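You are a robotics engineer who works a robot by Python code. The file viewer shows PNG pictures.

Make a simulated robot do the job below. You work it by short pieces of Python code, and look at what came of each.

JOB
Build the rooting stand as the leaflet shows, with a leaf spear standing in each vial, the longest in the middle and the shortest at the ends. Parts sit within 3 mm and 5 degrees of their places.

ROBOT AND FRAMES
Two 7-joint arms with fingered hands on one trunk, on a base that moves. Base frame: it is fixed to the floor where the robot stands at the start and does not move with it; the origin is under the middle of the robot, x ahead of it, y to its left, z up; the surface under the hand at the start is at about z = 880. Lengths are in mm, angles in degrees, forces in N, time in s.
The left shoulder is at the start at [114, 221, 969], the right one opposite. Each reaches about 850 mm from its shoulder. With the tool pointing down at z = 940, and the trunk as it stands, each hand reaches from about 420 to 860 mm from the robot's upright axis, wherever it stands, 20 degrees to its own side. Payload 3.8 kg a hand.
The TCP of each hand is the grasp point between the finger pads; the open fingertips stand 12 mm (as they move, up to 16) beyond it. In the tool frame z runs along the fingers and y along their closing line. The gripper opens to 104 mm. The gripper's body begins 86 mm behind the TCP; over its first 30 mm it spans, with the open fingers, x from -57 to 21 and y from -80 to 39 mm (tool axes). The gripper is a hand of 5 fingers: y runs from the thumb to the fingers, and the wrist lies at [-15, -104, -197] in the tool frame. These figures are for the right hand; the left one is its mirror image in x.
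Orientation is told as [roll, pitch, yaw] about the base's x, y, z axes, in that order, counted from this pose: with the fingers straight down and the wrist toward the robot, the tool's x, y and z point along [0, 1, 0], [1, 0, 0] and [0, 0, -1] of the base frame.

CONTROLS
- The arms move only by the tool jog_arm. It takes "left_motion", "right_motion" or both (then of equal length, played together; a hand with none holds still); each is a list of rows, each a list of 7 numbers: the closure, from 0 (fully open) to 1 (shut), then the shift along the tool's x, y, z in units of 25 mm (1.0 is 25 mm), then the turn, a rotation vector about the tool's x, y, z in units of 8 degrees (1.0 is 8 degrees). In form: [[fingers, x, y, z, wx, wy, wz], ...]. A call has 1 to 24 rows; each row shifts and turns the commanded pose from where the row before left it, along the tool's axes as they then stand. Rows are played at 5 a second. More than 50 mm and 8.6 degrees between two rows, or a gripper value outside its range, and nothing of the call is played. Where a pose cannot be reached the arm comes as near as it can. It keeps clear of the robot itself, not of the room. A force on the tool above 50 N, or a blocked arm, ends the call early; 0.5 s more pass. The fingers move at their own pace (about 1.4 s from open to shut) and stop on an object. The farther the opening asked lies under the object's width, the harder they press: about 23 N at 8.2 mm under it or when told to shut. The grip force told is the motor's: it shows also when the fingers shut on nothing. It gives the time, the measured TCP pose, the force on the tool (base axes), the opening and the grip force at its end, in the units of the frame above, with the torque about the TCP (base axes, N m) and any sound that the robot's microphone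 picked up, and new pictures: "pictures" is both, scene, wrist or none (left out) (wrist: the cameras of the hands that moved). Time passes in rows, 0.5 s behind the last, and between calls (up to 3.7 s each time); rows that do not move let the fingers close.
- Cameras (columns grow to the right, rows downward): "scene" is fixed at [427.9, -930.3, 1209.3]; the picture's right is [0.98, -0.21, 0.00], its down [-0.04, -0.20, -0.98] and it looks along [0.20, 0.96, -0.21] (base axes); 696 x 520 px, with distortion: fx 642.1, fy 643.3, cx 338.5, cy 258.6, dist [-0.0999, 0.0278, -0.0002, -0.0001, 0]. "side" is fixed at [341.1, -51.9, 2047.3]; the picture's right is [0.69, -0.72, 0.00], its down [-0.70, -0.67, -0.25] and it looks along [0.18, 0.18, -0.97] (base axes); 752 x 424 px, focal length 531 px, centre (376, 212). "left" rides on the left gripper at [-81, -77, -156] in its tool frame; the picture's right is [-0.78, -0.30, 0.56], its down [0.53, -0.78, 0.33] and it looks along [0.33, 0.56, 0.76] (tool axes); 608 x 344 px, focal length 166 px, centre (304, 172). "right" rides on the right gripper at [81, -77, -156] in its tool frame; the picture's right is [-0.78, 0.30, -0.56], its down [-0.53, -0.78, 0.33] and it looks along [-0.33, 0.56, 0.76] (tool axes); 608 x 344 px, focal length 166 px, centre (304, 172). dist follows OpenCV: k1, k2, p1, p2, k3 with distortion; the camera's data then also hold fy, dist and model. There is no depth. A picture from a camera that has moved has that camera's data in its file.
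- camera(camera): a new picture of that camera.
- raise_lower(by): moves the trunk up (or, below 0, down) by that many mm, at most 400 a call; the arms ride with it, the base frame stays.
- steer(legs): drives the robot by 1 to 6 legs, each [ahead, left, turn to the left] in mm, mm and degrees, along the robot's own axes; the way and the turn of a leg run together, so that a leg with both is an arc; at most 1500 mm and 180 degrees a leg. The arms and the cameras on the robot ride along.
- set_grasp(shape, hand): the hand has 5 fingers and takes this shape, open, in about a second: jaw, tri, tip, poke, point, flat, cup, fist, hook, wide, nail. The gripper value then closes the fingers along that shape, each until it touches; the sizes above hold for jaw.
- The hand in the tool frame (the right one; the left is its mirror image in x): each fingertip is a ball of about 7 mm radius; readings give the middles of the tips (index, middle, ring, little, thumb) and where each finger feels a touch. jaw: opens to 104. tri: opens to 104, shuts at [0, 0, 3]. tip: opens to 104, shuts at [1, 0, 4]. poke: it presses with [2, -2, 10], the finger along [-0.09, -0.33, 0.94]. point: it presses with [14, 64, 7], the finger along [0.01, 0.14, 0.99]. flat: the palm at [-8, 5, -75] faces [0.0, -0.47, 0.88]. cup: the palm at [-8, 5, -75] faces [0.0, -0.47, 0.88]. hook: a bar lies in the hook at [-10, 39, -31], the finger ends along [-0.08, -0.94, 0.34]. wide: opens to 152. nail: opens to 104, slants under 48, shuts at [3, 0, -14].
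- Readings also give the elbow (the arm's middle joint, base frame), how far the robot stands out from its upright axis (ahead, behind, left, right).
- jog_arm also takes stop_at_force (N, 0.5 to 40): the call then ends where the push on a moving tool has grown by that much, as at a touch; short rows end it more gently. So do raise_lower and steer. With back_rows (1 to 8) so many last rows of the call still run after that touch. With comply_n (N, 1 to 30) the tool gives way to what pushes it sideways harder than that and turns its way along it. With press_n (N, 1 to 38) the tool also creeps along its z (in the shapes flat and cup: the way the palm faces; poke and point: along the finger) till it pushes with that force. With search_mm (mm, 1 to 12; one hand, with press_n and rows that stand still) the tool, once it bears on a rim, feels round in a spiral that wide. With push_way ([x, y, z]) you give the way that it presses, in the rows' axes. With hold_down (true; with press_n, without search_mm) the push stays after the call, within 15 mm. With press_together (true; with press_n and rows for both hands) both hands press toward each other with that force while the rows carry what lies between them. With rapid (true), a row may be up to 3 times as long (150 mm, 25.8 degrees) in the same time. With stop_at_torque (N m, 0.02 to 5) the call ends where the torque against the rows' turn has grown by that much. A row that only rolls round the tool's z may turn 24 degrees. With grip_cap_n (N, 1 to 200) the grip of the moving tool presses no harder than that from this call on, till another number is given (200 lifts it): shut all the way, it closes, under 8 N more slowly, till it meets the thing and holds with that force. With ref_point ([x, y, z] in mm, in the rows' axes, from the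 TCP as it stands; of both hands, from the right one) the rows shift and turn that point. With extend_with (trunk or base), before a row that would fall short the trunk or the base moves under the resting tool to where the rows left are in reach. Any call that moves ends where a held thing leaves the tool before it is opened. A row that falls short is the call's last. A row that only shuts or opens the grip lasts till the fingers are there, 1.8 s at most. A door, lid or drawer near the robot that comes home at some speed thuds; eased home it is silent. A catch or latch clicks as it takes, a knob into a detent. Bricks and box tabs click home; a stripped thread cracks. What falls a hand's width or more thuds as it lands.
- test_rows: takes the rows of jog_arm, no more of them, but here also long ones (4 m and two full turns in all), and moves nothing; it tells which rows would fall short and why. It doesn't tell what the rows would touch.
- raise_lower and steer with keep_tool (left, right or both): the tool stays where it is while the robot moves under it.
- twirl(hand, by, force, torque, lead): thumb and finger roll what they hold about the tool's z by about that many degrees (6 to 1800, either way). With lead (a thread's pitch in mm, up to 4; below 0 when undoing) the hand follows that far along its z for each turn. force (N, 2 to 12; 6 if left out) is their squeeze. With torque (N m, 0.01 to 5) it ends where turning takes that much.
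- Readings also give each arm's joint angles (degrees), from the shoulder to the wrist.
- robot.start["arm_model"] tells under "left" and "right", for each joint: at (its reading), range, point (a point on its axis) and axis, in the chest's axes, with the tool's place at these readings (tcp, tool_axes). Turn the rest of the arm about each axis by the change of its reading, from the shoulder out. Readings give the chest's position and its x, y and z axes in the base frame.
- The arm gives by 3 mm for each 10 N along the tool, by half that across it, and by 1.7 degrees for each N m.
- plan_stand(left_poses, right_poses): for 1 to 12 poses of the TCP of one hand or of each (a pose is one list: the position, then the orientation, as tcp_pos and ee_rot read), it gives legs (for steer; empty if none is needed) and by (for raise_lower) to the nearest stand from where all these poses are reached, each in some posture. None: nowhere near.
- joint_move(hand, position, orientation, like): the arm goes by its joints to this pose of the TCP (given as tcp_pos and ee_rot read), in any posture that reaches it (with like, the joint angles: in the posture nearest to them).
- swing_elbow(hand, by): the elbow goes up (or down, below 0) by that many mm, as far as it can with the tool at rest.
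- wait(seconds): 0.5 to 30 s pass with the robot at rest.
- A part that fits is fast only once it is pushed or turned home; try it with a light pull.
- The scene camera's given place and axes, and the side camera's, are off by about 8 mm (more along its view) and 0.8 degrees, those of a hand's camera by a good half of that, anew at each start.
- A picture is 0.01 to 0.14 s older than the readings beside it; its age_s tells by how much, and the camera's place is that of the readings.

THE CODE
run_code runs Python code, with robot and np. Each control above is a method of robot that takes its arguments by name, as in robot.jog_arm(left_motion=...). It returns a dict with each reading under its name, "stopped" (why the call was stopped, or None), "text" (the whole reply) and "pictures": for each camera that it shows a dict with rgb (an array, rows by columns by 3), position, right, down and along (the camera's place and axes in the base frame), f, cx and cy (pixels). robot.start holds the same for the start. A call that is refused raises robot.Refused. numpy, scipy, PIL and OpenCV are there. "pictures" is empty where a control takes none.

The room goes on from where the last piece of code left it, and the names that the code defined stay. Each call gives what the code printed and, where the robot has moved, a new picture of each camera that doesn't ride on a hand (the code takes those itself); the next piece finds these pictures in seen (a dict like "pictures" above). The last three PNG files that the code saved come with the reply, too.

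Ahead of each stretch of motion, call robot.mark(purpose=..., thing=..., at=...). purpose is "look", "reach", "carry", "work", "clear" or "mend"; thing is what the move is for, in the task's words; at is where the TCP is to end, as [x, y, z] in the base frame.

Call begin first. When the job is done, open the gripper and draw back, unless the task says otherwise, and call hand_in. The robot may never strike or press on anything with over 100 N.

Request:
begin()

```text
The code runs in /workdir/runs/start0.
clock: 0.0
left_tcp_pos: [441.1, 335.5, 1160.2]
left_ee_rot: [0.0, -0.1, -0.1]
left_ft_force: [0.1, 0.3, 0.7]
left_ft_torque: [0.02, 0.0, 0.0]
left_width: 103.7
left_finger_force: 0.1
left_shape: jaw
left_fingertips: [[-5.8, 58.3, 2.4], [11.1, 59.1, 3.4], [28.6, 60.1, -0.8], [42.5, 57.0, -18.9], [0.8, -59.0, 2.1]]
left_joint angles: [159.3, 65.8, -74.0, 94.4, 96.9, -115.2, 30.7]
left_elbow: [205.9, 477.4, 1082.4]
right_tcp_pos: [486.5, -31.7, 1213.8]
right_ee_rot: [0.0, 0.0, 0.0]
right_ft_force: [-0.4, -0.4, -0.7]
right_ft_torque: [0.0, 0.0, 0.02]
right_width: 103.6
right_finger_force: 0.1
right_shape: jaw
right_fingertips: [[6.8, 57.5, 3.2], [-11.0, 58.6, 4.3], [-28.1, 59.1, -0.4], [-43.4, 57.1, -18.3], [-0.3, -58.5, 1.8]]
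right_joint angles: [157.0, 15.5, -68.3, 68.9, -90.8, 115.2, -125.2]
right_elbow: [309.8, -276.7, 1186.1]
trunk travel left (down, up): [-75.0, 381.0]
robot x, y, heading: [3.1, 1.1, 0.2]
stands out: [562.0, 317.0, 544.0, 350.0]
chest position: [76.4, -0.3, 984.2]
chest axes: [[0.9295, 0.0, -0.3689], [0.0, 1.0, -0.0001], [0.3689, 0.0001, 0.9295]]
at 0 s; pictures: scene, side
```

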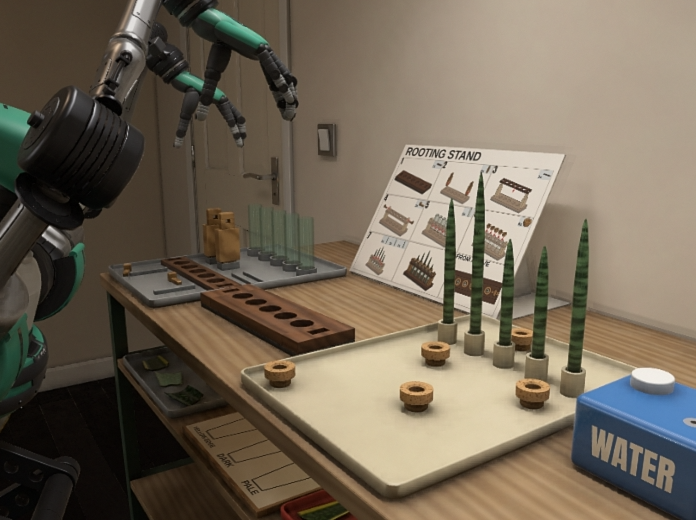

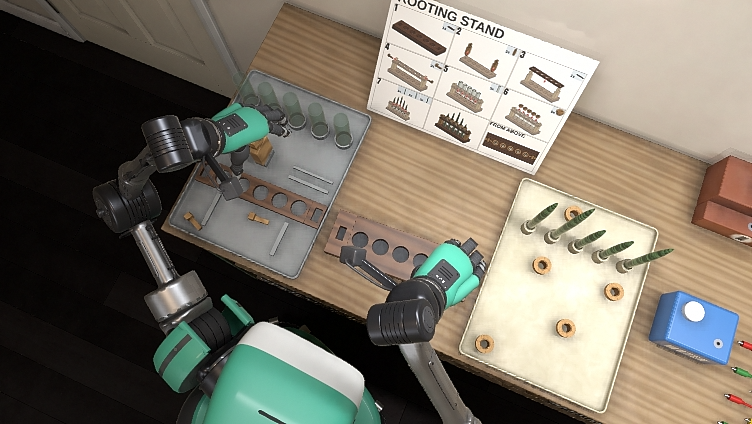

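```python
import numpy as np, cv2
from PIL import Image
print(robot.start.keys())
P={}
for c in ['scene','side','left','right']:
    r=robot.camera(camera=c)
    p=r['pictures'][c]; P[c]=p
    print(c,{k:v for k,v in p.items() if k!='rgb'})
    Image.fromarray(p['rgb']).save(f'{c}0.png')
def crop(img,x0,y0,x1,y1,s,name):
    im=Image.fromarray(img[y0:y1,x0:x1]).resize((int((x1-x0)*s),int((y1-y0)*s)),Image.LANCZOS); im.save(name)
crop(P['side']['rgb'],360,0,610,180,5,'a.png')
crop(P['scene']['rgb'],340,135,580,320,5,'b.png')
Image.fromarray(np.vstack([P['left']['rgb'],P['right']['rgb']])).resize((1216,1376),Image.LANCZOS).save('c.png')
print(robot.start['arm_model'])
```

```text
dict_keys(['stopped', 'text', 'clock', 'left_tcp_pos', 'left_ee_rot', 'left_ft_force', 'left_ft_torque', 'left_width', 'left_finger_force', 'left_shape', 'left_fingertips', 'left_joint angles', 'left_elbow', 'right_tcp_pos', 'right_ee_rot', 'right_ft_force', 'right_ft_torque', 'right_width', 'right_finger_force', 'right_shape', 'right_fingertips', 'right_joint angles', 'right_elbow', 'trunk travel left (down, up)', 'robot x, y, heading', 'stands out', 'chest position', 'chest axes', 'pictures', 'arm_model'])
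scene {'position': array([ 427.9, -930.3, 1209.3]), 'right': array([ 0.9782, -0.2077,  0.    ]), 'down': array([-0.0427, -0.2013, -0.9786]), 'along': array([ 0.2032,  0.9573, -0.2058]), 'f': 642.1, 'cx': 338.5, 'cy': 258.6, 'fy': 643.3, 'dist': array([-0.0999,  0.0278, -0.0002, -0.0001,  0.    ]), 'model': 'radial', 'age_s': 0.104}
side {'position': array([ 341.1,  -51.9, 2047.3]), 'right': array([ 0.6944, -0.7196,  0.    ]), 'down': array([-0.6962, -0.6718, -0.253 ]), 'along': array([ 0.182 ,  0.1757, -0.9675]), 'f': 530.6, 'cx': 376.0, 'cy': 212.0, 'age_s': 0.107}
left {'position': array([ 363. ,  255.5, 1315.9]), 'right': array([-0.2972, -0.7759, -0.5566]), 'down': array([-0.7766,  0.5355, -0.3318]), 'along': array([ 0.5555,  0.3337, -0.7616]), 'f': 166.0, 'cx': 304.0, 'cy': 172.0, 'age_s': 0.043}
right {'position': array([ 409.4,   49. , 1369. ]), 'right': array([ 0.2961, -0.7759,  0.5572]), 'down': array([-0.7765, -0.5352, -0.3326]), 'along': array([ 0.5563, -0.3341, -0.7609]), 'f': 166.0, 'cx': 304.0, 'cy': 172.0, 'age_s': 0.029}
{'left': {'at': [159.26, 65.8, -74.03, 94.37, 96.89, -115.17, 30.74], 'range': [[-66.0, 170.0], [-23.0, 147.0], [-147.0, 147.0], [2.0, 144.0], [-164.0, 164.0], [-115.0, 115.0], [-172.0, 172.0]], 'point': [[39.6, 152.0, 0.2], [39.6, 221.0, 0.2], [52.3, 300.9, 33.8], [83.5, 475.7, 139.3], [92.3, 453.2, 245.6], [101.6, 350.0, 443.1], [148.6, 350.0, 414.5]], 'axis': [[0.0, -1.0, -0.0001], [-0.9353, -0.0001, 0.3539], [-0.145, -0.9121, -0.3835], [0.988, -0.1127, -0.1055], [-0.0418, 0.4625, -0.8856], [-0.2661, -0.8596, -0.4363], [-0.8539, 0.0001, 0.5205]], 'slides': [False, False, False, False, False, False, False], 'tcp': [271.4, 335.0, 298.3], 'tool_axes': [[0.0, 1.0, -0.0002], [0.9296, 0.0001, 0.3687], [0.3687, -0.0002, -0.9296]]}, 'right': {'at':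 [157.04, 15.49, -68.35, 68.87, -90.82, 115.16, -125.24], 'range': [[-66.0, 170.0], [-23.0, 147.0], [-147.0, 147.0], [2.0, 144.0], [-164.0, 164.0], [-115.0, 115.0], [-172.0, 172.0]], 'point': [[39.6, -152.2, 0.1], [39.6, -221.2, 0.1], [72.5, -244.6, 77.9], [142.1, -272.7, 270.3], [145.5, -212.0, 360.9], [125.1, -47.2, 509.7], [172.1, -47.2, 481.1]], 'axis': [[0.0, -1.0, -0.0001], [0.9209, 0.0001, -0.3898], [0.3756, -0.2671, 0.8874], [-0.8943, -0.3557, 0.2715], [-0.0914, 0.7392, 0.6673], [-0.4251, 0.577, -0.6974], [0.8539, 0.0002, -0.5204]], 'slides': [False, False, False, False, False, False, False], 'tcp': [294.9, -32.2, 364.9], 'tool_axes': [[-0.0001, 1.0, 0.0001], [0.9295, 0.0001, 0.3688], [0.3688, 0.0001, -0.9295]]}}
at 0 s; pictures: a.png, b.png, c.png
```

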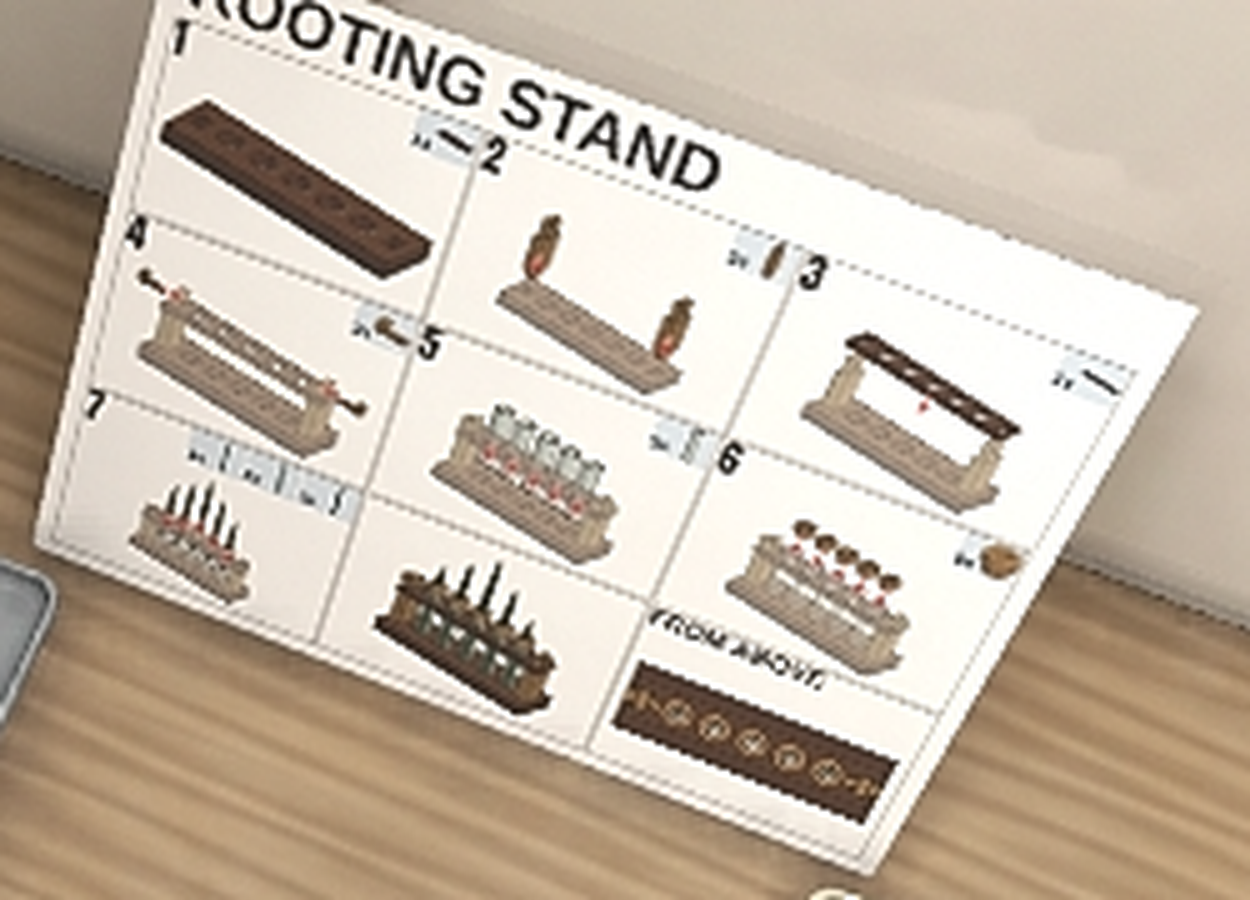

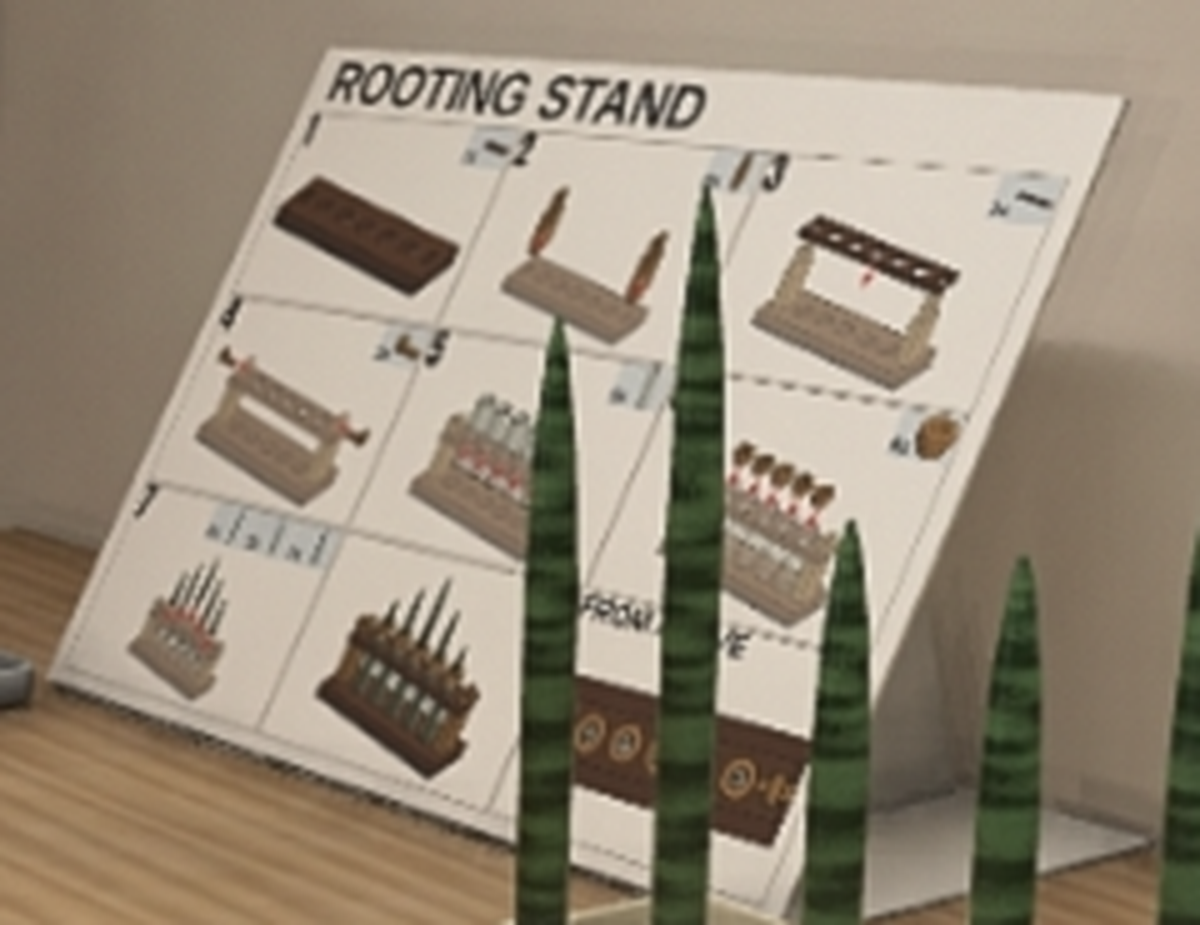

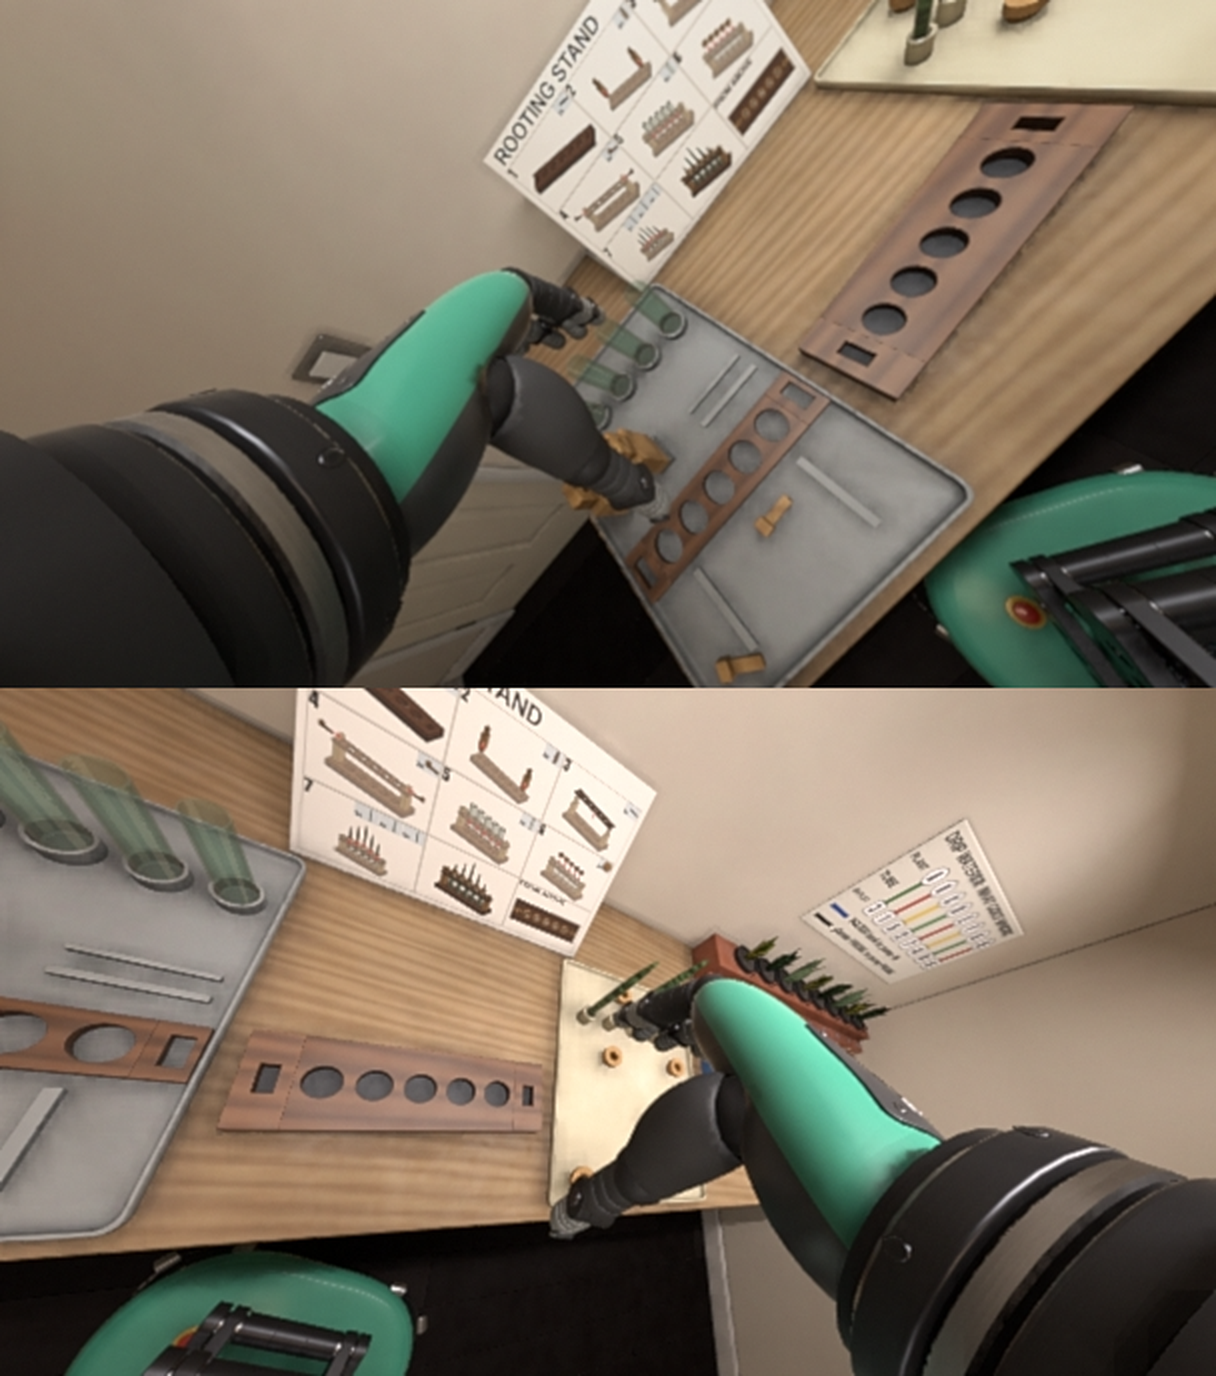

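```python
crop(P['side']['rgb'],150,60,450,300,4.5,'a.png')
crop(P['scene']['rgb'],95,190,375,370,5,'b.png')
crop(P['left']['rgb'],270,120,500,344,5.5,'c.png')
```

```text
at 0 s; pictures: a.png, b.png, c.png
```

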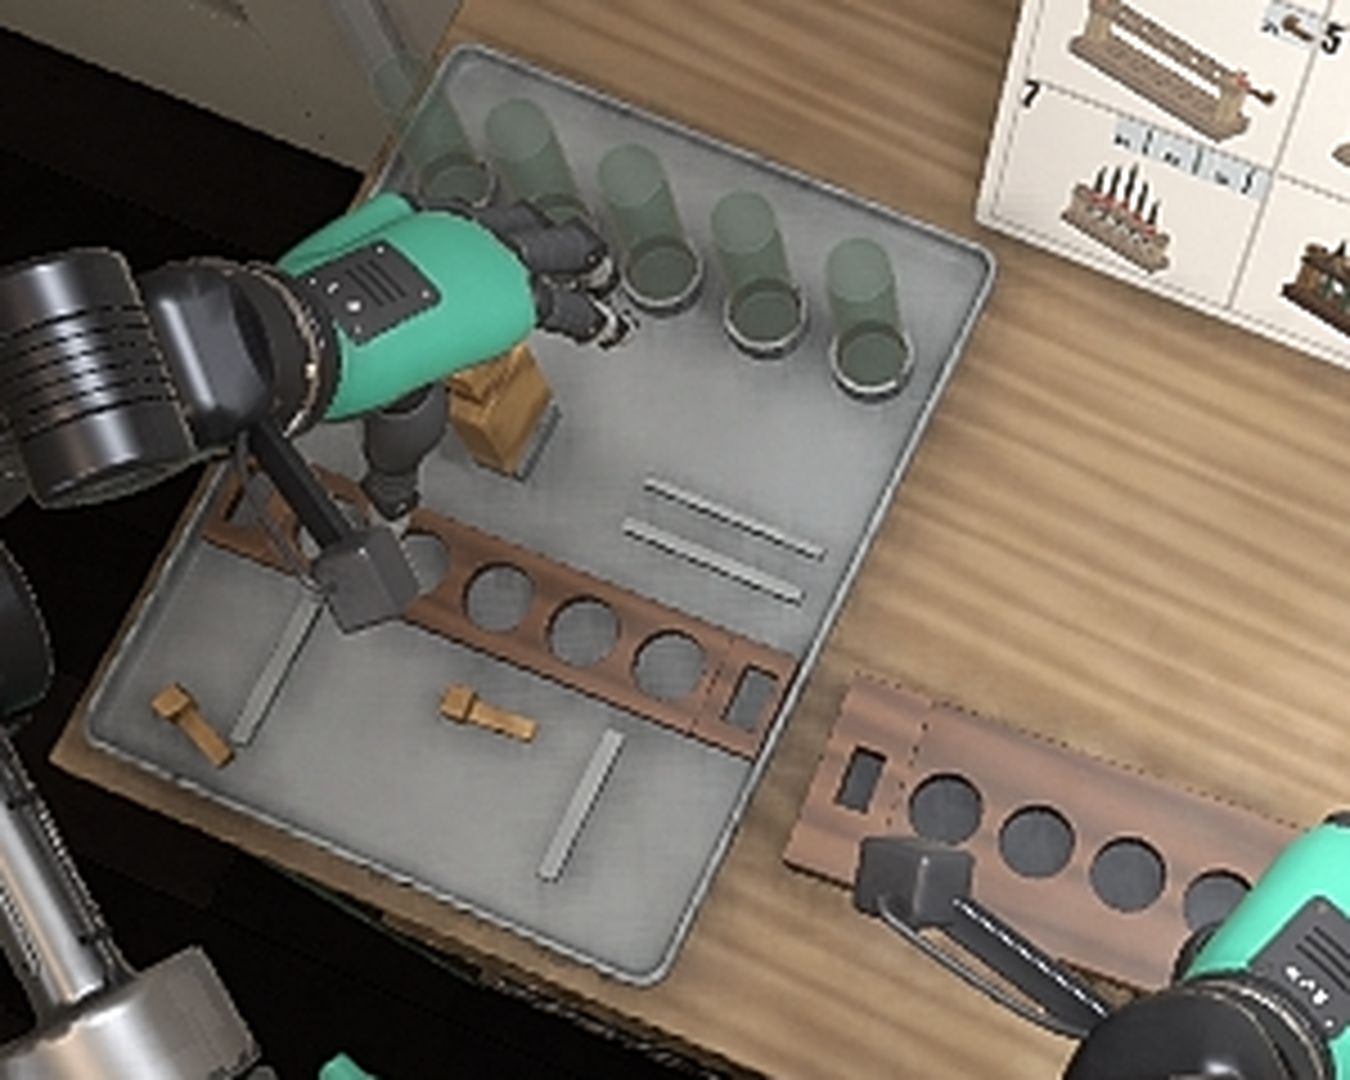

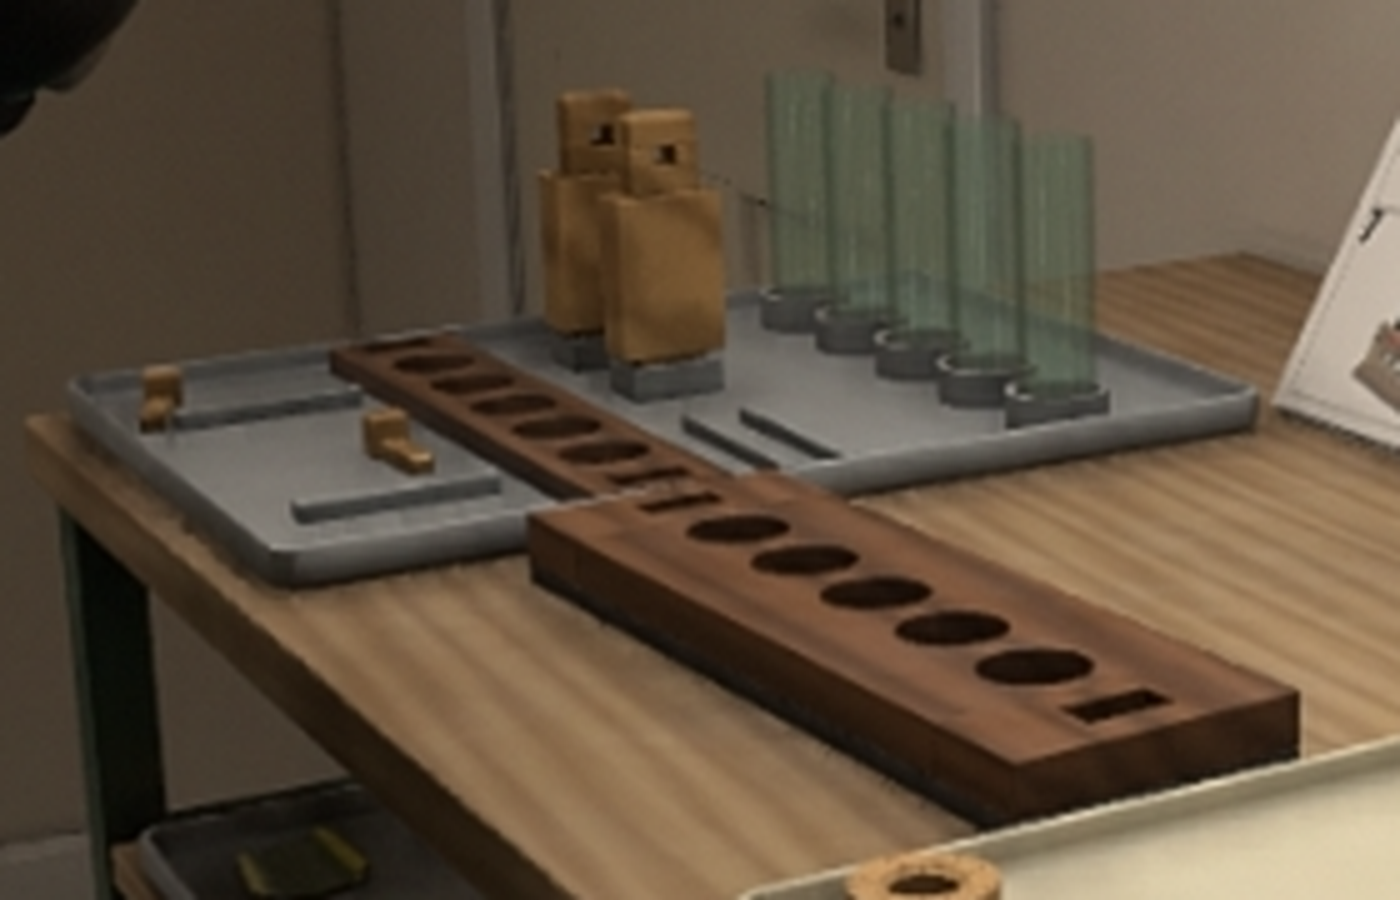

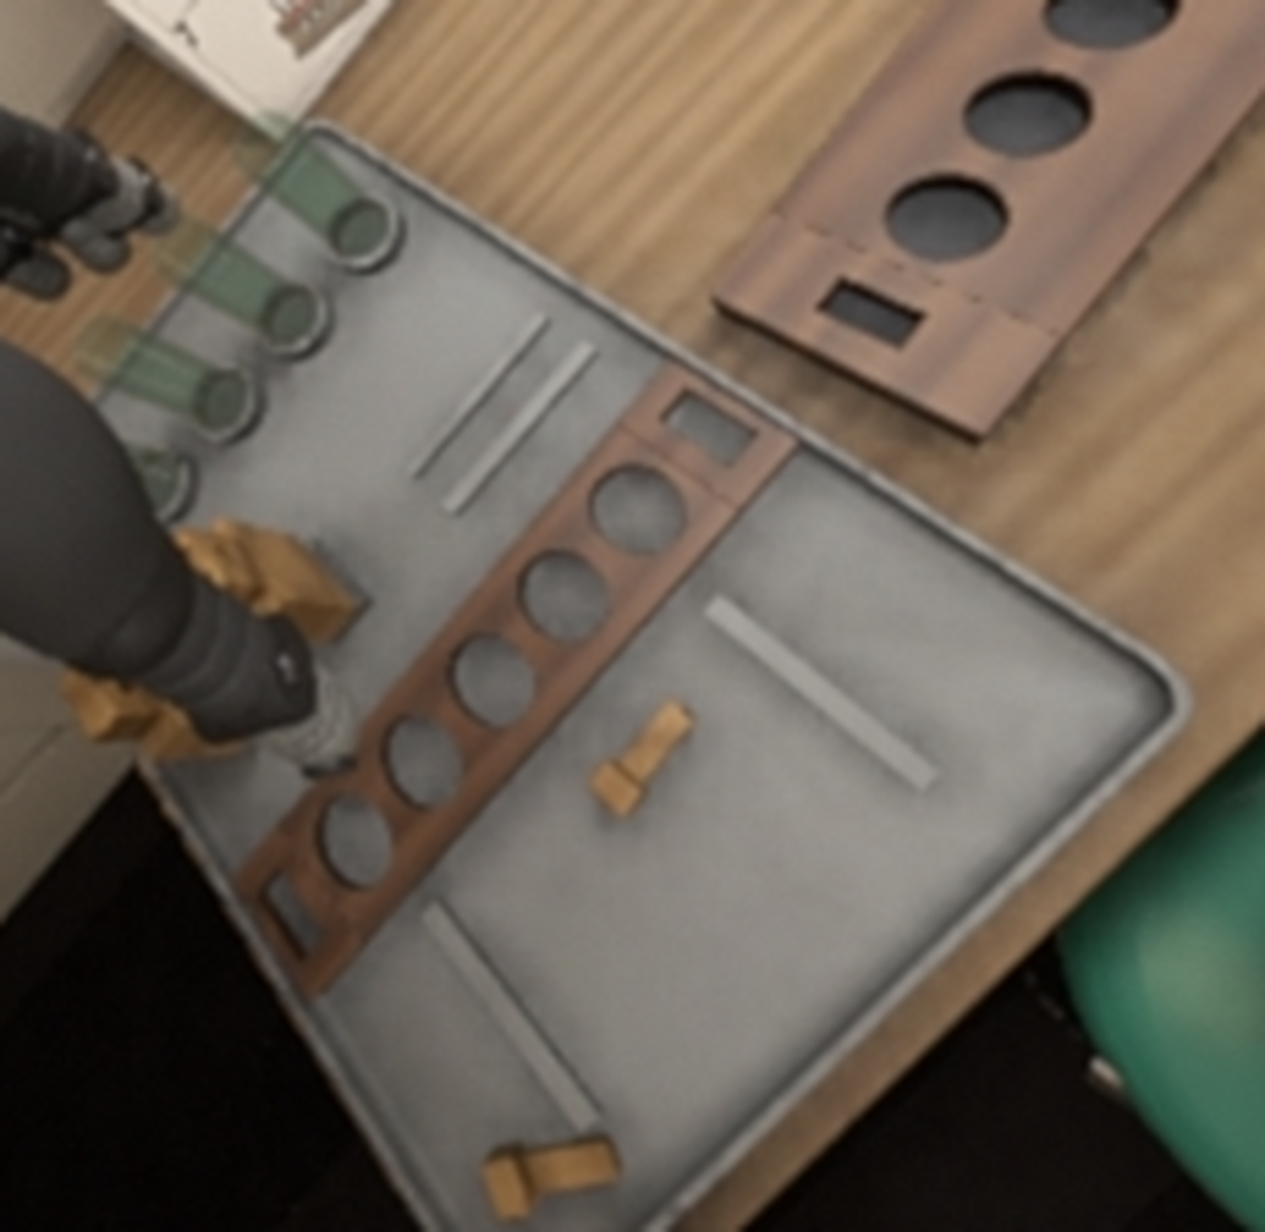

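```python
crop(P['side']['rgb'],440,160,700,420,4.5,'a.png')
crop(P['scene']['rgb'],230,160,640,510,3.3,'b.png')
crop(P['right']['rgb'],0,0,370,290,4,'c.png')
```

```text
at 0 s; pictures: a.png, b.png, c.png
```

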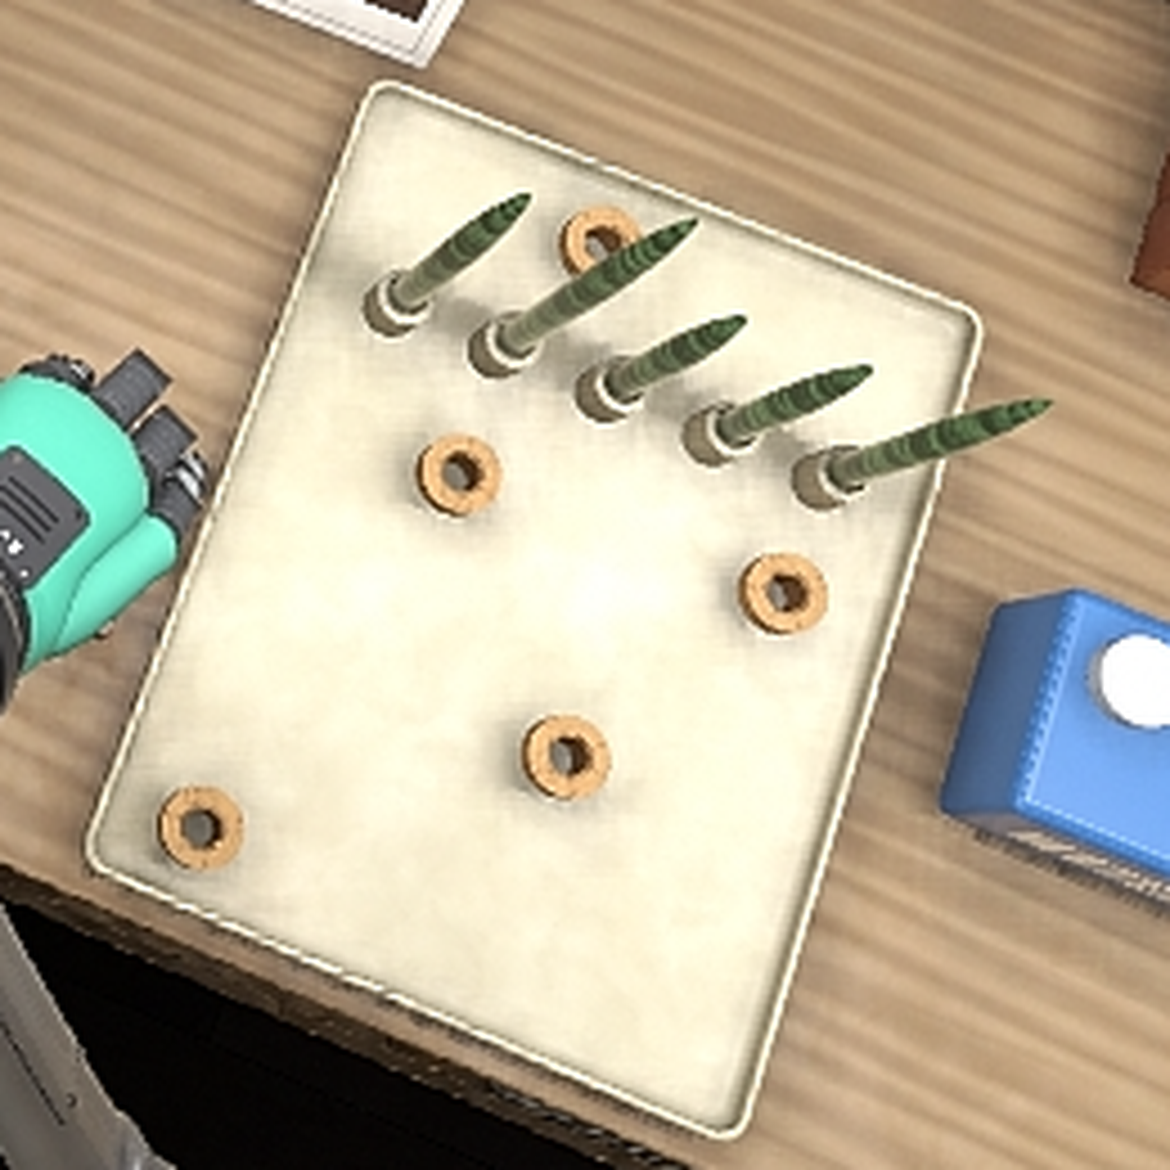

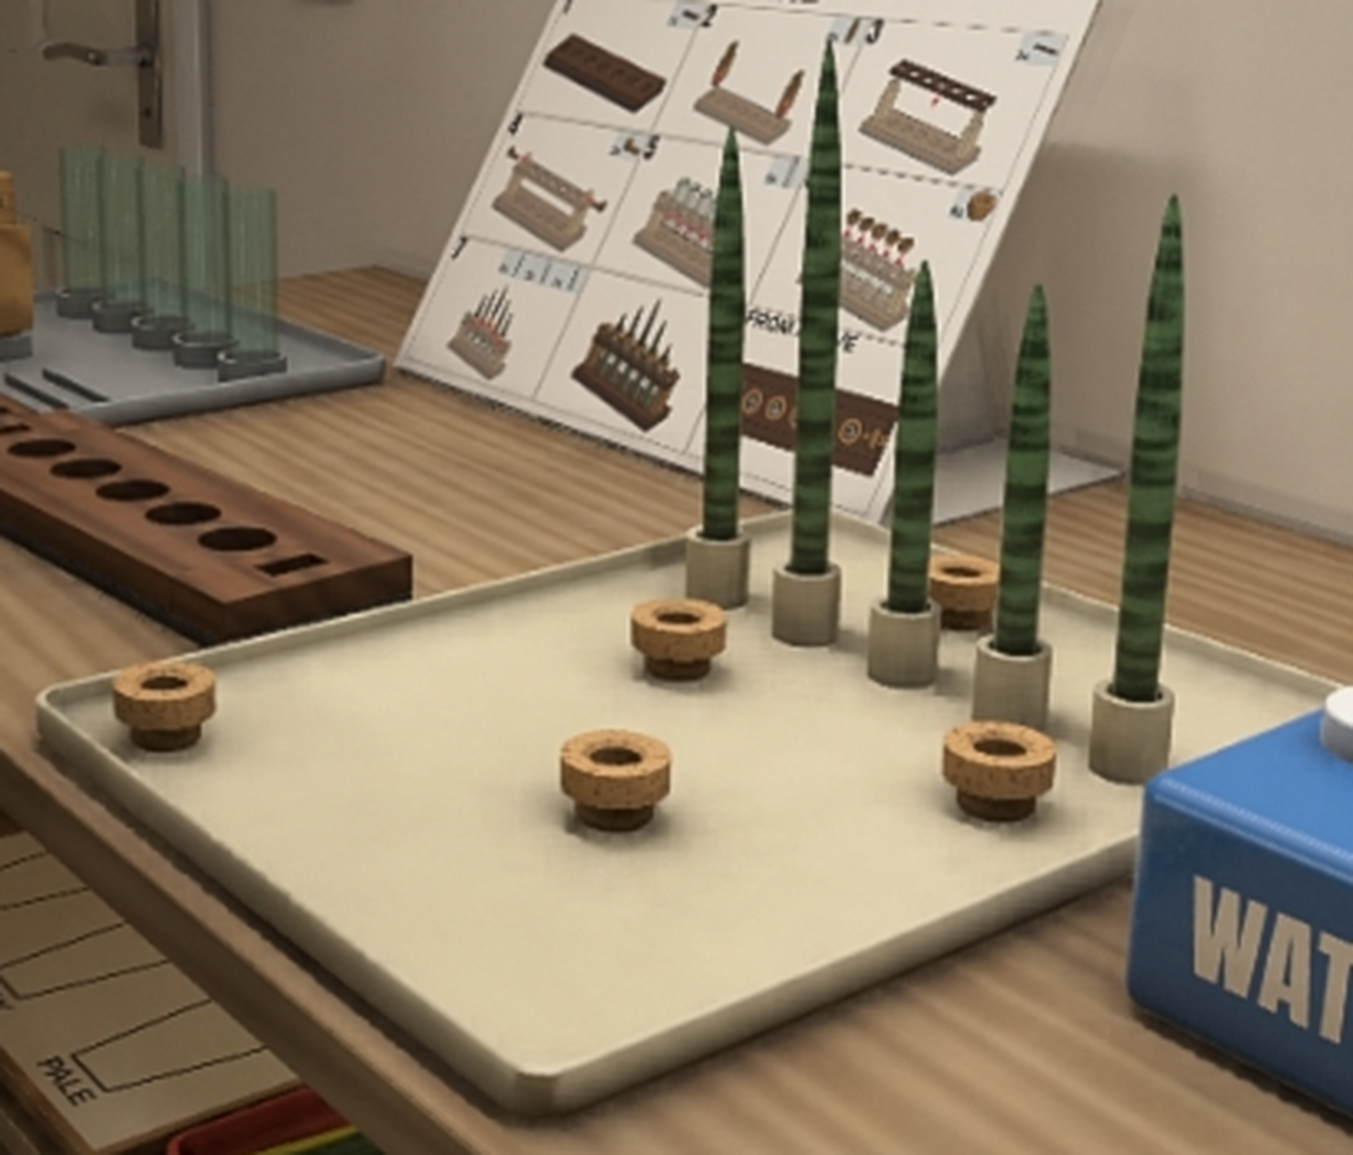

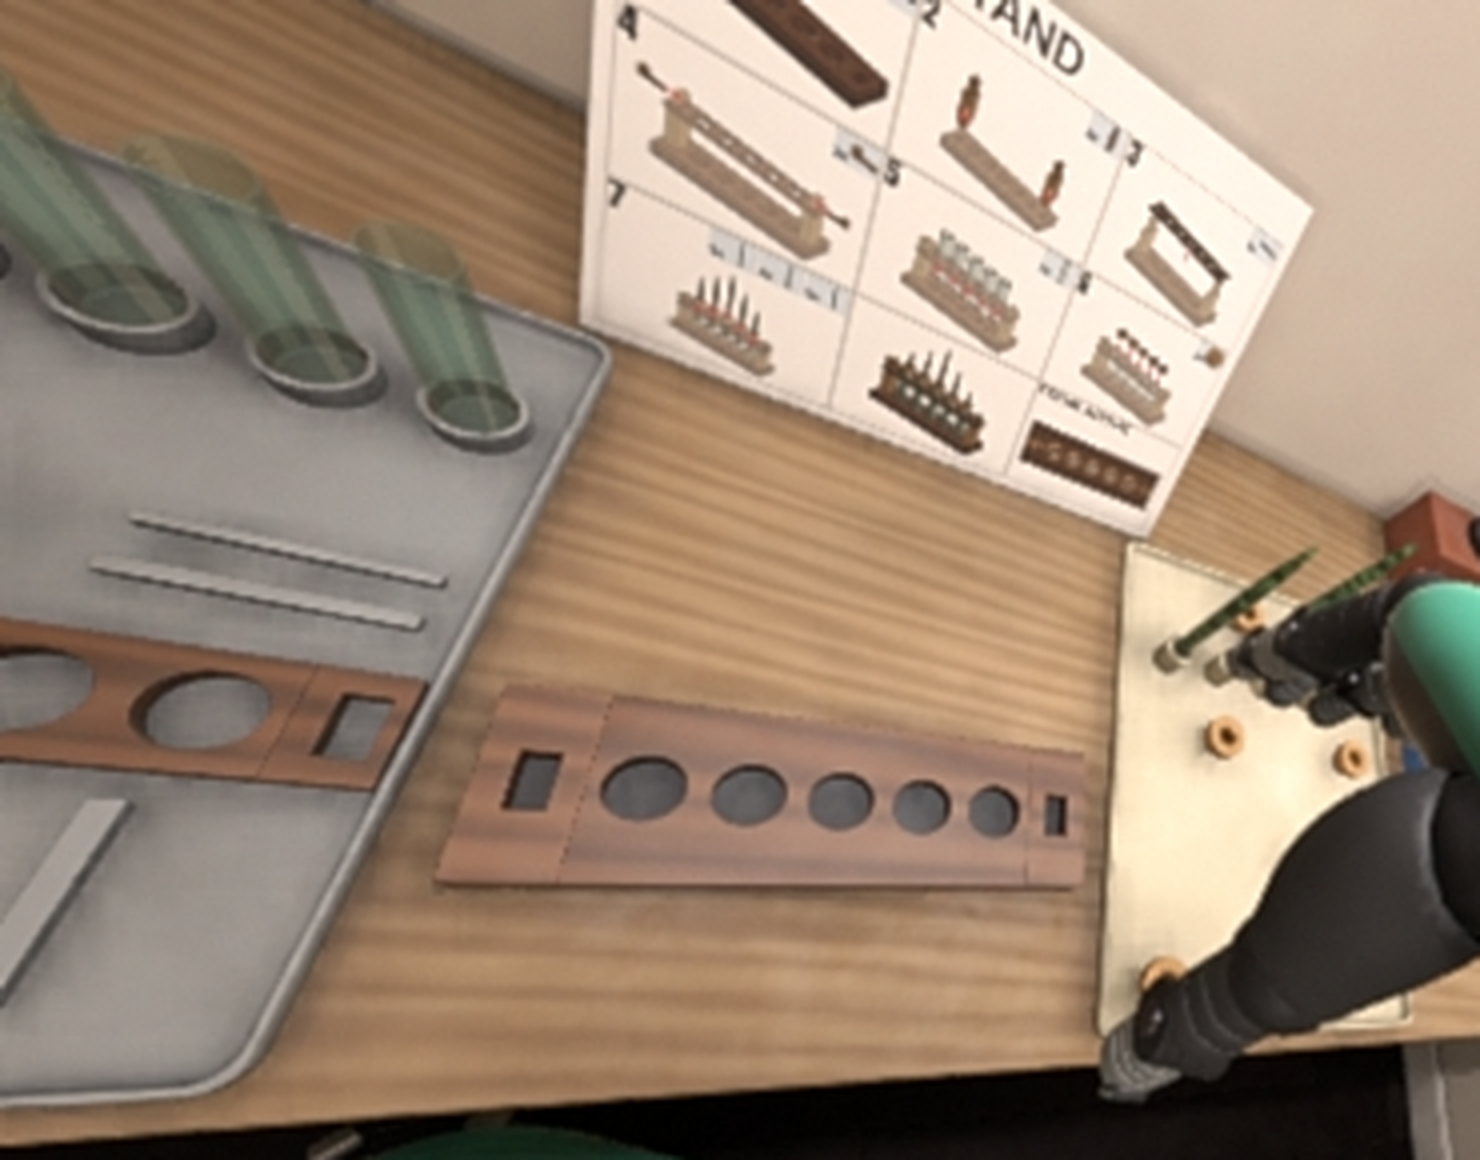

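```python
from scipy.spatial.transform import Rotation as Rot
from scipy.optimize import least_squares
np.set_printoptions(precision=2,suppress=True,linewidth=160)
def camR(p):
    M=np.array([p['right'],p['down'],p['along']],float).T
    U,_,Vt=np.linalg.svd(M); return U@Vt
CAL={c:np.zeros(6) for c in ['scene','side','left','right']}   # corrections in camera axes: shift mm, rotvec deg
class View:
    def __init__(s,name,p,r=None):
        s.name=name; s.p=p; s.rgb=p['rgb']; s.R0=camR(p); s.t0=np.array(p['position'],float); s.r=r; s.ex=np.zeros(6)
    def pose(s,cal=None,ex=None):
        c=(CAL[s.name] if cal is None else cal)+(s.ex if ex is None else ex)
        return s.R0@Rot.from_rotvec(np.radians(c[3:])).as_matrix(), s.t0+s.R0@c[:3]
    def proj(s,X,cal=None,ex=None):
        R,t=s.pose(cal,ex); q=(np.asarray(X,float)-t)@R
        x=q[...,0]/q[...,2]; y=q[...,1]/q[...,2]; p=s.p
        if 'dist' in p:
            k1,k2,p1,p2,k3=p['dist']; r2=x*x+y*y; d=1+k1*r2+k2*r2**2+k3*r2**3
            x,y=x*d+2*p1*x*y+p2*(r2+2*x*x), y*d+p1*(r2+2*y*y)+2*p2*x*y
        return np.stack([p['f']*x+p['cx'],p.get('fy',p['f'])*y+p['cy']],-1)
    def ray(s,uv):
        p=s.p; R,t=s.pose(); x=(uv[0]-p['cx'])/p['f']; y=(uv[1]-p['cy'])/p.get('fy',p['f'])
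        if 'dist' in p:
            x,y=cv2.undistortPoints(np.array([[[x,y]]],float),np.eye(3),np.array(p['dist']))[0,0]
        d=R@np.array([x,y,1]); return t,d/np.linalg.norm(d)
    def onz(s,uv,z):
        t,d=s.ray(uv); return t+d*(z-t[2])/d[2]
def tri(obs):
    A=np.zeros((3,3));b=np.zeros(3)
    for v,uv in obs:
        t,d=v.ray(uv); M=np.eye(3)-np.outer(d,d); A+=M;b+=M@t
    return np.linalg.solve(A,b)
V={c+'0':View(c,P[c],robot.start) for c in P}
OBS={}
def add(vn,x0,y0,s,d):
    for k,(u,v) in d.items(): OBS.setdefault(k,{})[vn]=np.array([x0+u/s,y0+v/s])
add('side0',150,60,4.5,dict(b1=(946,808),b2=(1037,841),b3=(1128,875),mL=(861,780),cLN=(783,860),cLF=(857,675),r5=(670,666),r4=(583,631),r3=(498,597),sR=(752,699),pA=(457,700),pB=(172,700),h5=(871,358),h4=(765,315),h3=(662,272),v5=(858,268),v4=(743,222),v3=(630,174),v2=(517,128),v1=(405,85)))
add('scene0',95,190,5,dict(b1=(738,528),b2=(804,559),b3=(875,592),b4=(952,628),b5=(1035,666),mR=(1118,704),mL=(680,500),cLN=(528,515),cLF=(770,473),cRN=(1020,765),cRF=(1299,691),r1=(434,364),r2=(471,384),r3=(512,405),r4=(555,427),r5=(601,451),pA=(385,413),pB=(162,369),h5=(1057,388),h4=(984,366),h3=(920,339),v5=(1060,136),v4=(985,118),v3=(921,102),v2=(860,87),v1=(798,73)))
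add('left0',270,120,5.5,dict(b1=(947,216),b2=(1028,113),mL=(871,312),cLF=(713,298),cLN=(980,434),r5=(637,508),r4=(563,596),r3=(492,680),r2=(422,760),r1=(354,840),sR=(712,428),sL=(290,915),pA=(615,790),pB=(505,1188),h5=(360,228),h4=(288,316),h3=(220,400)))
add('left0',0,0,2,dict(b3=(944,242),b4=(975,203),b5=(1007,162),mR=(1038,123),lTL=(484,160),lBR=(812,72)))
add('right0',0,0,4,dict(b1=(645,789),b2=(749,795),b3=(840,801),b4=(921,807),b5=(993,811),mL=(533,780),mR=(1056,815),cLN=(437,881),cLF=(505,686),cRF=(1086,753),cRN=(1079,886),r5=(201,709),sR=(354,727),h5=(472,410),h4=(311,357),h3=(117,298),v5=(405,247),v4=(187,168),k2=(1226,736),k4=(1353,758),t1=(1317,548),t2=(1417,545),lTR=(1312,208),lBR=(1148,535),lBL=(581,322)))
add('side0',440,160,4.5,dict(k1=(202,826),k2=(460,474),k3=(568,756),k4=(785,592),k5=(602,243),t1=(530,194),t2=(697,219),t3=(747,317),t4=(873,370),t5=(1053,403),u1=(402,297),u2=(507,339),u3=(615,385),u4=(723,429),u5=(836,474)))
add('scene0',230,160,3.3,dict(k1=(164,682),k2=(679,617),k3=(615,754),k4=(1000,746),k5=(961,571),t1=(731,127),t2=(829,36),t3=(925,260),t4=(1039,283),t5=(1175,194),u1=(718,538),u2=(807,570),u3=(904,607),u4=(1013,649),u5=(1133,696)))
add('side0',360,0,5,dict(lTR=(1198,306),lBR=(873,872),lBL=(35,545)))
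add('scene0',340,135,5,dict(lTL=(328,49),lTR=(1124,98),lBL=(48,682)))
PRI={'scene':[5,5,8,.6,.6,.6],'side':[5,5,8,.6,.6,.6],'left':[3,3,4,.35,.35,.35],'right':[3,3,4,.35,.35,.35]}
def BA(verbose=True):
    keys=[k for k in OBS if len(OBS[k])>1]; cams=list(CAL)
    X0=[tri([(V[v],uv) for v,uv in OBS[k].items()]) for k in keys]
    x0=np.r_[np.concatenate([CAL[c] for c in cams]),np.ravel(X0)]
    def f(x):
        cal={c:x[6*i:6*i+6] for i,c in enumerate(cams)}; X=x[24:].reshape(-1,3); r=[]
        for vn,v in V.items():
            idx=[i for i,k in enumerate(keys) if vn in OBS[k]]
            if idx: r.append(((v.proj(X[idx],cal[v.name])-np.array([OBS[keys[i]][vn] for i in idx]))/0.5).ravel())
        for c in cams: r.append(cal[c]/PRI[c])
        return np.concatenate(r)
    s=least_squares(f,x0,loss='soft_l1')
    for i,c in enumerate(cams): CAL[c]=s.x[6*i:6*i+6]
    X=dict(zip(keys,s.x[24:].reshape(-1,3)))
    if verbose:
        print(CAL)
        for k in keys: print(k,X[k],{v:np.round(V[v].proj(X[k])-uv,1).tolist() for v,uv in OBS[k].items()})
    return X
X=BA()
```

```text
{'scene': array([ 0.62,  1.05, -2.45, -0.61, -0.21,  0.47]), 'side': array([-4.95,  2.66,  8.75,  0.09,  0.02, -0.25]), 'left': array([ 0.26,  1.84, -2.46, -0.22, -0.05,  0.32]), 'right': array([ 2.18, -5.5 ,  2.03, -0.03,  0.25,  0.07])}
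b1 [482.47 138.02 910.81] {'side0': [0.0, 0.4], 'scene0': [-0.0, -0.0], 'left0': [-0.1, -0.0], 'right0': [-0.1, -0.2]}
b2 [501.7   95.87 910.5 ] {'side0': [-0.1, 0.2], 'scene0': [0.0, -0.0], 'left0': [-0.1, -0.1], 'right0': [-0.0, -0.0]}
b3 [520.85  53.45 910.41] {'side0': [0.1, -0.1], 'scene0': [0.0, -0.1], 'left0': [0.1, 0.2], 'right0': [0.1, 0.0]}
mL [464.51 177.79 911.16] {'side0': [0.1, -0.1], 'scene0': [-0.0, 0.1], 'left0': [0.0, -0.2], 'right0': [-0.2, 0.1]}
cLN [411.65 177.18 908.99] {'side0': [0.3, -0.4], 'scene0': [0.2, 0.2], 'left0': [0.6, -0.0], 'right0': [-0.5, -0.1]}
cLF [499.18 217.31 908.85] {'side0': [-0.5, 0.2], 'scene0': [0.0, 0.0], 'left0': [-0.2, -0.2], 'right0': [0.1, 0.1]}
r5 [439.64 287.71 903.48] {'side0': [-0.2, -0.0], 'scene0': [0.4, -0.1], 'left0': [-0.0, 0.1], 'right0': [0.1, 0.3]}
r4 [421.95 330.96 903.38] {'side0': [-0.1, 0.2], 'scene0': [0.2, -0.0], 'left0': [-0.0, 0.0]}
r3 [404.62 373.78 903.29] {'side0': [0.0, 0.2], 'scene0': [0.1, -0.0], 'left0': [-0.2, 0.0]}
sR [455.77 246.68 903.57] {'side0': [-0.3, 0.1], 'left0': [-0.4, -0.5], 'right0': [0.0, 0.4]}
pA [354.64 347.52 909.02] {'side0': [-0.1, 0.2], 'scene0': [-0.1, -0.0], 'left0': [-0.1, -0.2]}
pB [258.13 446.42 910.17] {'side0': [0.1, 0.1], 'scene0': [0.3, 0.0], 'left0': [-0.1, 0.2]}
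h5 [622.94 330.38 907.64] {'side0': [0.0, -0.1], 'scene0': [-0.5, 0.2], 'left0': [0.2, 0.1], 'right0': [0.2, -0.6]}
h4 [602.14 386.73 906.09] {'side0': [-0.1, -0.2], 'scene0': [0.2, -0.1], 'left0': [0.4, 0.1], 'right0': [-0.0, 0.1]}
h3 [580.79 441.48 906.98] {'side0': [-0.4, 0.0], 'scene0': [-0.0, 0.0], 'left0': [0.4, 0.1], 'right0': [0.2, -0.3]}
v5 [ 625.85  332.74 1011.25] {'side0': [0.3, -0.8], 'scene0': [-0.9, 0.0], 'right0': [0.0, 0.1]}
v4 [ 603.23  386.84 1011.33] {'side0': [0.1, -0.1], 'scene0': [-0.7, 0.2], 'right0': [0.1, -0.2]}
v3 [ 583.64  442.72 1011.33] {'side0': [0.2, -0.2], 'scene0': [-0.4, 0.1]}
v2 [ 562.7   498.47 1011.2 ] {'side0': [0.2, -0.2], 'scene0': [-0.3, 0.1]}
v1 [ 540.1   553.08 1011.43] {'side0': [-0.0, 0.0], 'scene0': [0.0, -0.0]}
b4 [540.15  11.02 909.98] {'scene0': [-0.0, -0.0], 'left0': [0.0, 0.1], 'right0': [0.1, -0.1]}
b5 [559.6  -31.71 910.06] {'scene0': [0.0, -0.1], 'left0': [0.0, 0.3], 'right0': [0.3, 0.0]}
mR [577.65 -72.02 910.23] {'scene0': [0.2, -0.1], 'left0': [0.1, 0.2], 'right0': [-0.1, 0.1]}
cRN [ 542.96 -110.58  908.06] {'scene0': [-0.2, 0.1], 'right0': [0.2, -0.5]}
cRF [630.75 -72.14 910.01] {'scene0': [0.2, -0.1], 'right0': [-0.2, 0.3]}
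r1 [370.49 458.6  903.53] {'scene0': [-0.1, 0.0], 'left0': [-0.0, -0.1]}
r2 [387.51 415.84 903.5 ] {'scene0': [0.1, -0.0], 'left0': [0.1, 0.1]}
lTL [ 855.95  403.15 1148.54] {'left0': [-0.1, -0.1], 'scene0': [-0.0, 0.1]}
lBR [869.02 -36.84 893.81] {'left0': [-0.5, -0.2], 'right0': [-0.4, 0.2], 'side0': [0.1, 0.2]}
k2 [ 714.41 -179.97  912.65] {'right0': [0.0, -0.0], 'side0': [0.1, -0.0], 'scene0': [-0.0, 0.0]}
k4 [ 777.57 -324.99  912.23] {'right0': [0.0, -0.0], 'side0': [-0.1, 0.0], 'scene0': [0.0, -0.0]}
t1 [ 760.81 -104.94 1097.82] {'right0': [-0.2, 0.0], 'side0': [-0.2, 0.2], 'scene0': [0.3, -0.2]}
t2 [ 780.31 -155.6  1139.02] {'right0': [0.2, -0.1], 'side0': [-0.1, 0.0], 'scene0': [-0.0, 0.1]}
lTR [1007.51   17.58 1147.85] {'right0': [-0.1, -0.2], 'side0': [-0.5, 0.3], 'scene0': [0.5, -0.2]}
lBL [720.08 351.42 889.7 ] {'right0': [-0.2, 0.2], 'side0': [-0.1, 0.1], 'scene0': [0.4, -0.1]}
k1 [ 506.39 -199.28  912.  ] {'side0': [-0.1, 0.1], 'scene0': [0.1, -0.0]}
k3 [ 647.59 -299.5   912.46] {'side0': [-0.1, 0.1], 'scene0': [0.1, -0.0]}
k5 [ 849.91 -156.89  912.75] {'side0': [-0.1, 0.0], 'scene0': [0.0, -0.0]}
t3 [ 800.41 -206.61 1058.14] {'side0': [-0.4, 0.2], 'scene0': [0.3, -0.1]}
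t4 [ 819.33 -258.51 1058.37] {'side0': [-0.3, 0.1], 'scene0': [0.2, -0.1]}
t5 [ 839.09 -309.66 1097.88] {'side0': [-0.4, 0.2], 'scene0': [0.2, -0.1]}
u1 [ 759.98 -104.4   917.84] {'side0': [0.2, -0.2], 'scene0': [-0.2, 0.1]}
u2 [ 779.88 -154.16  918.08] {'side0': [0.6, -0.3], 'scene0': [-0.3, 0.1]}
u3 [ 798.79 -205.72  918.3 ] {'side0': [0.8, -0.3], 'scene0': [-0.4, 0.1]}
u4 [ 818.87 -256.63  917.73] {'side0': [1.3, -0.3], 'scene0': [-0.4, 0.1]}
u5 [ 838.59 -307.85  917.14] {'side0': [0.8, -0.3], 'scene0': [-0.3, 0.1]}
at 0 s; pictures: none, as the robot has not moved
```

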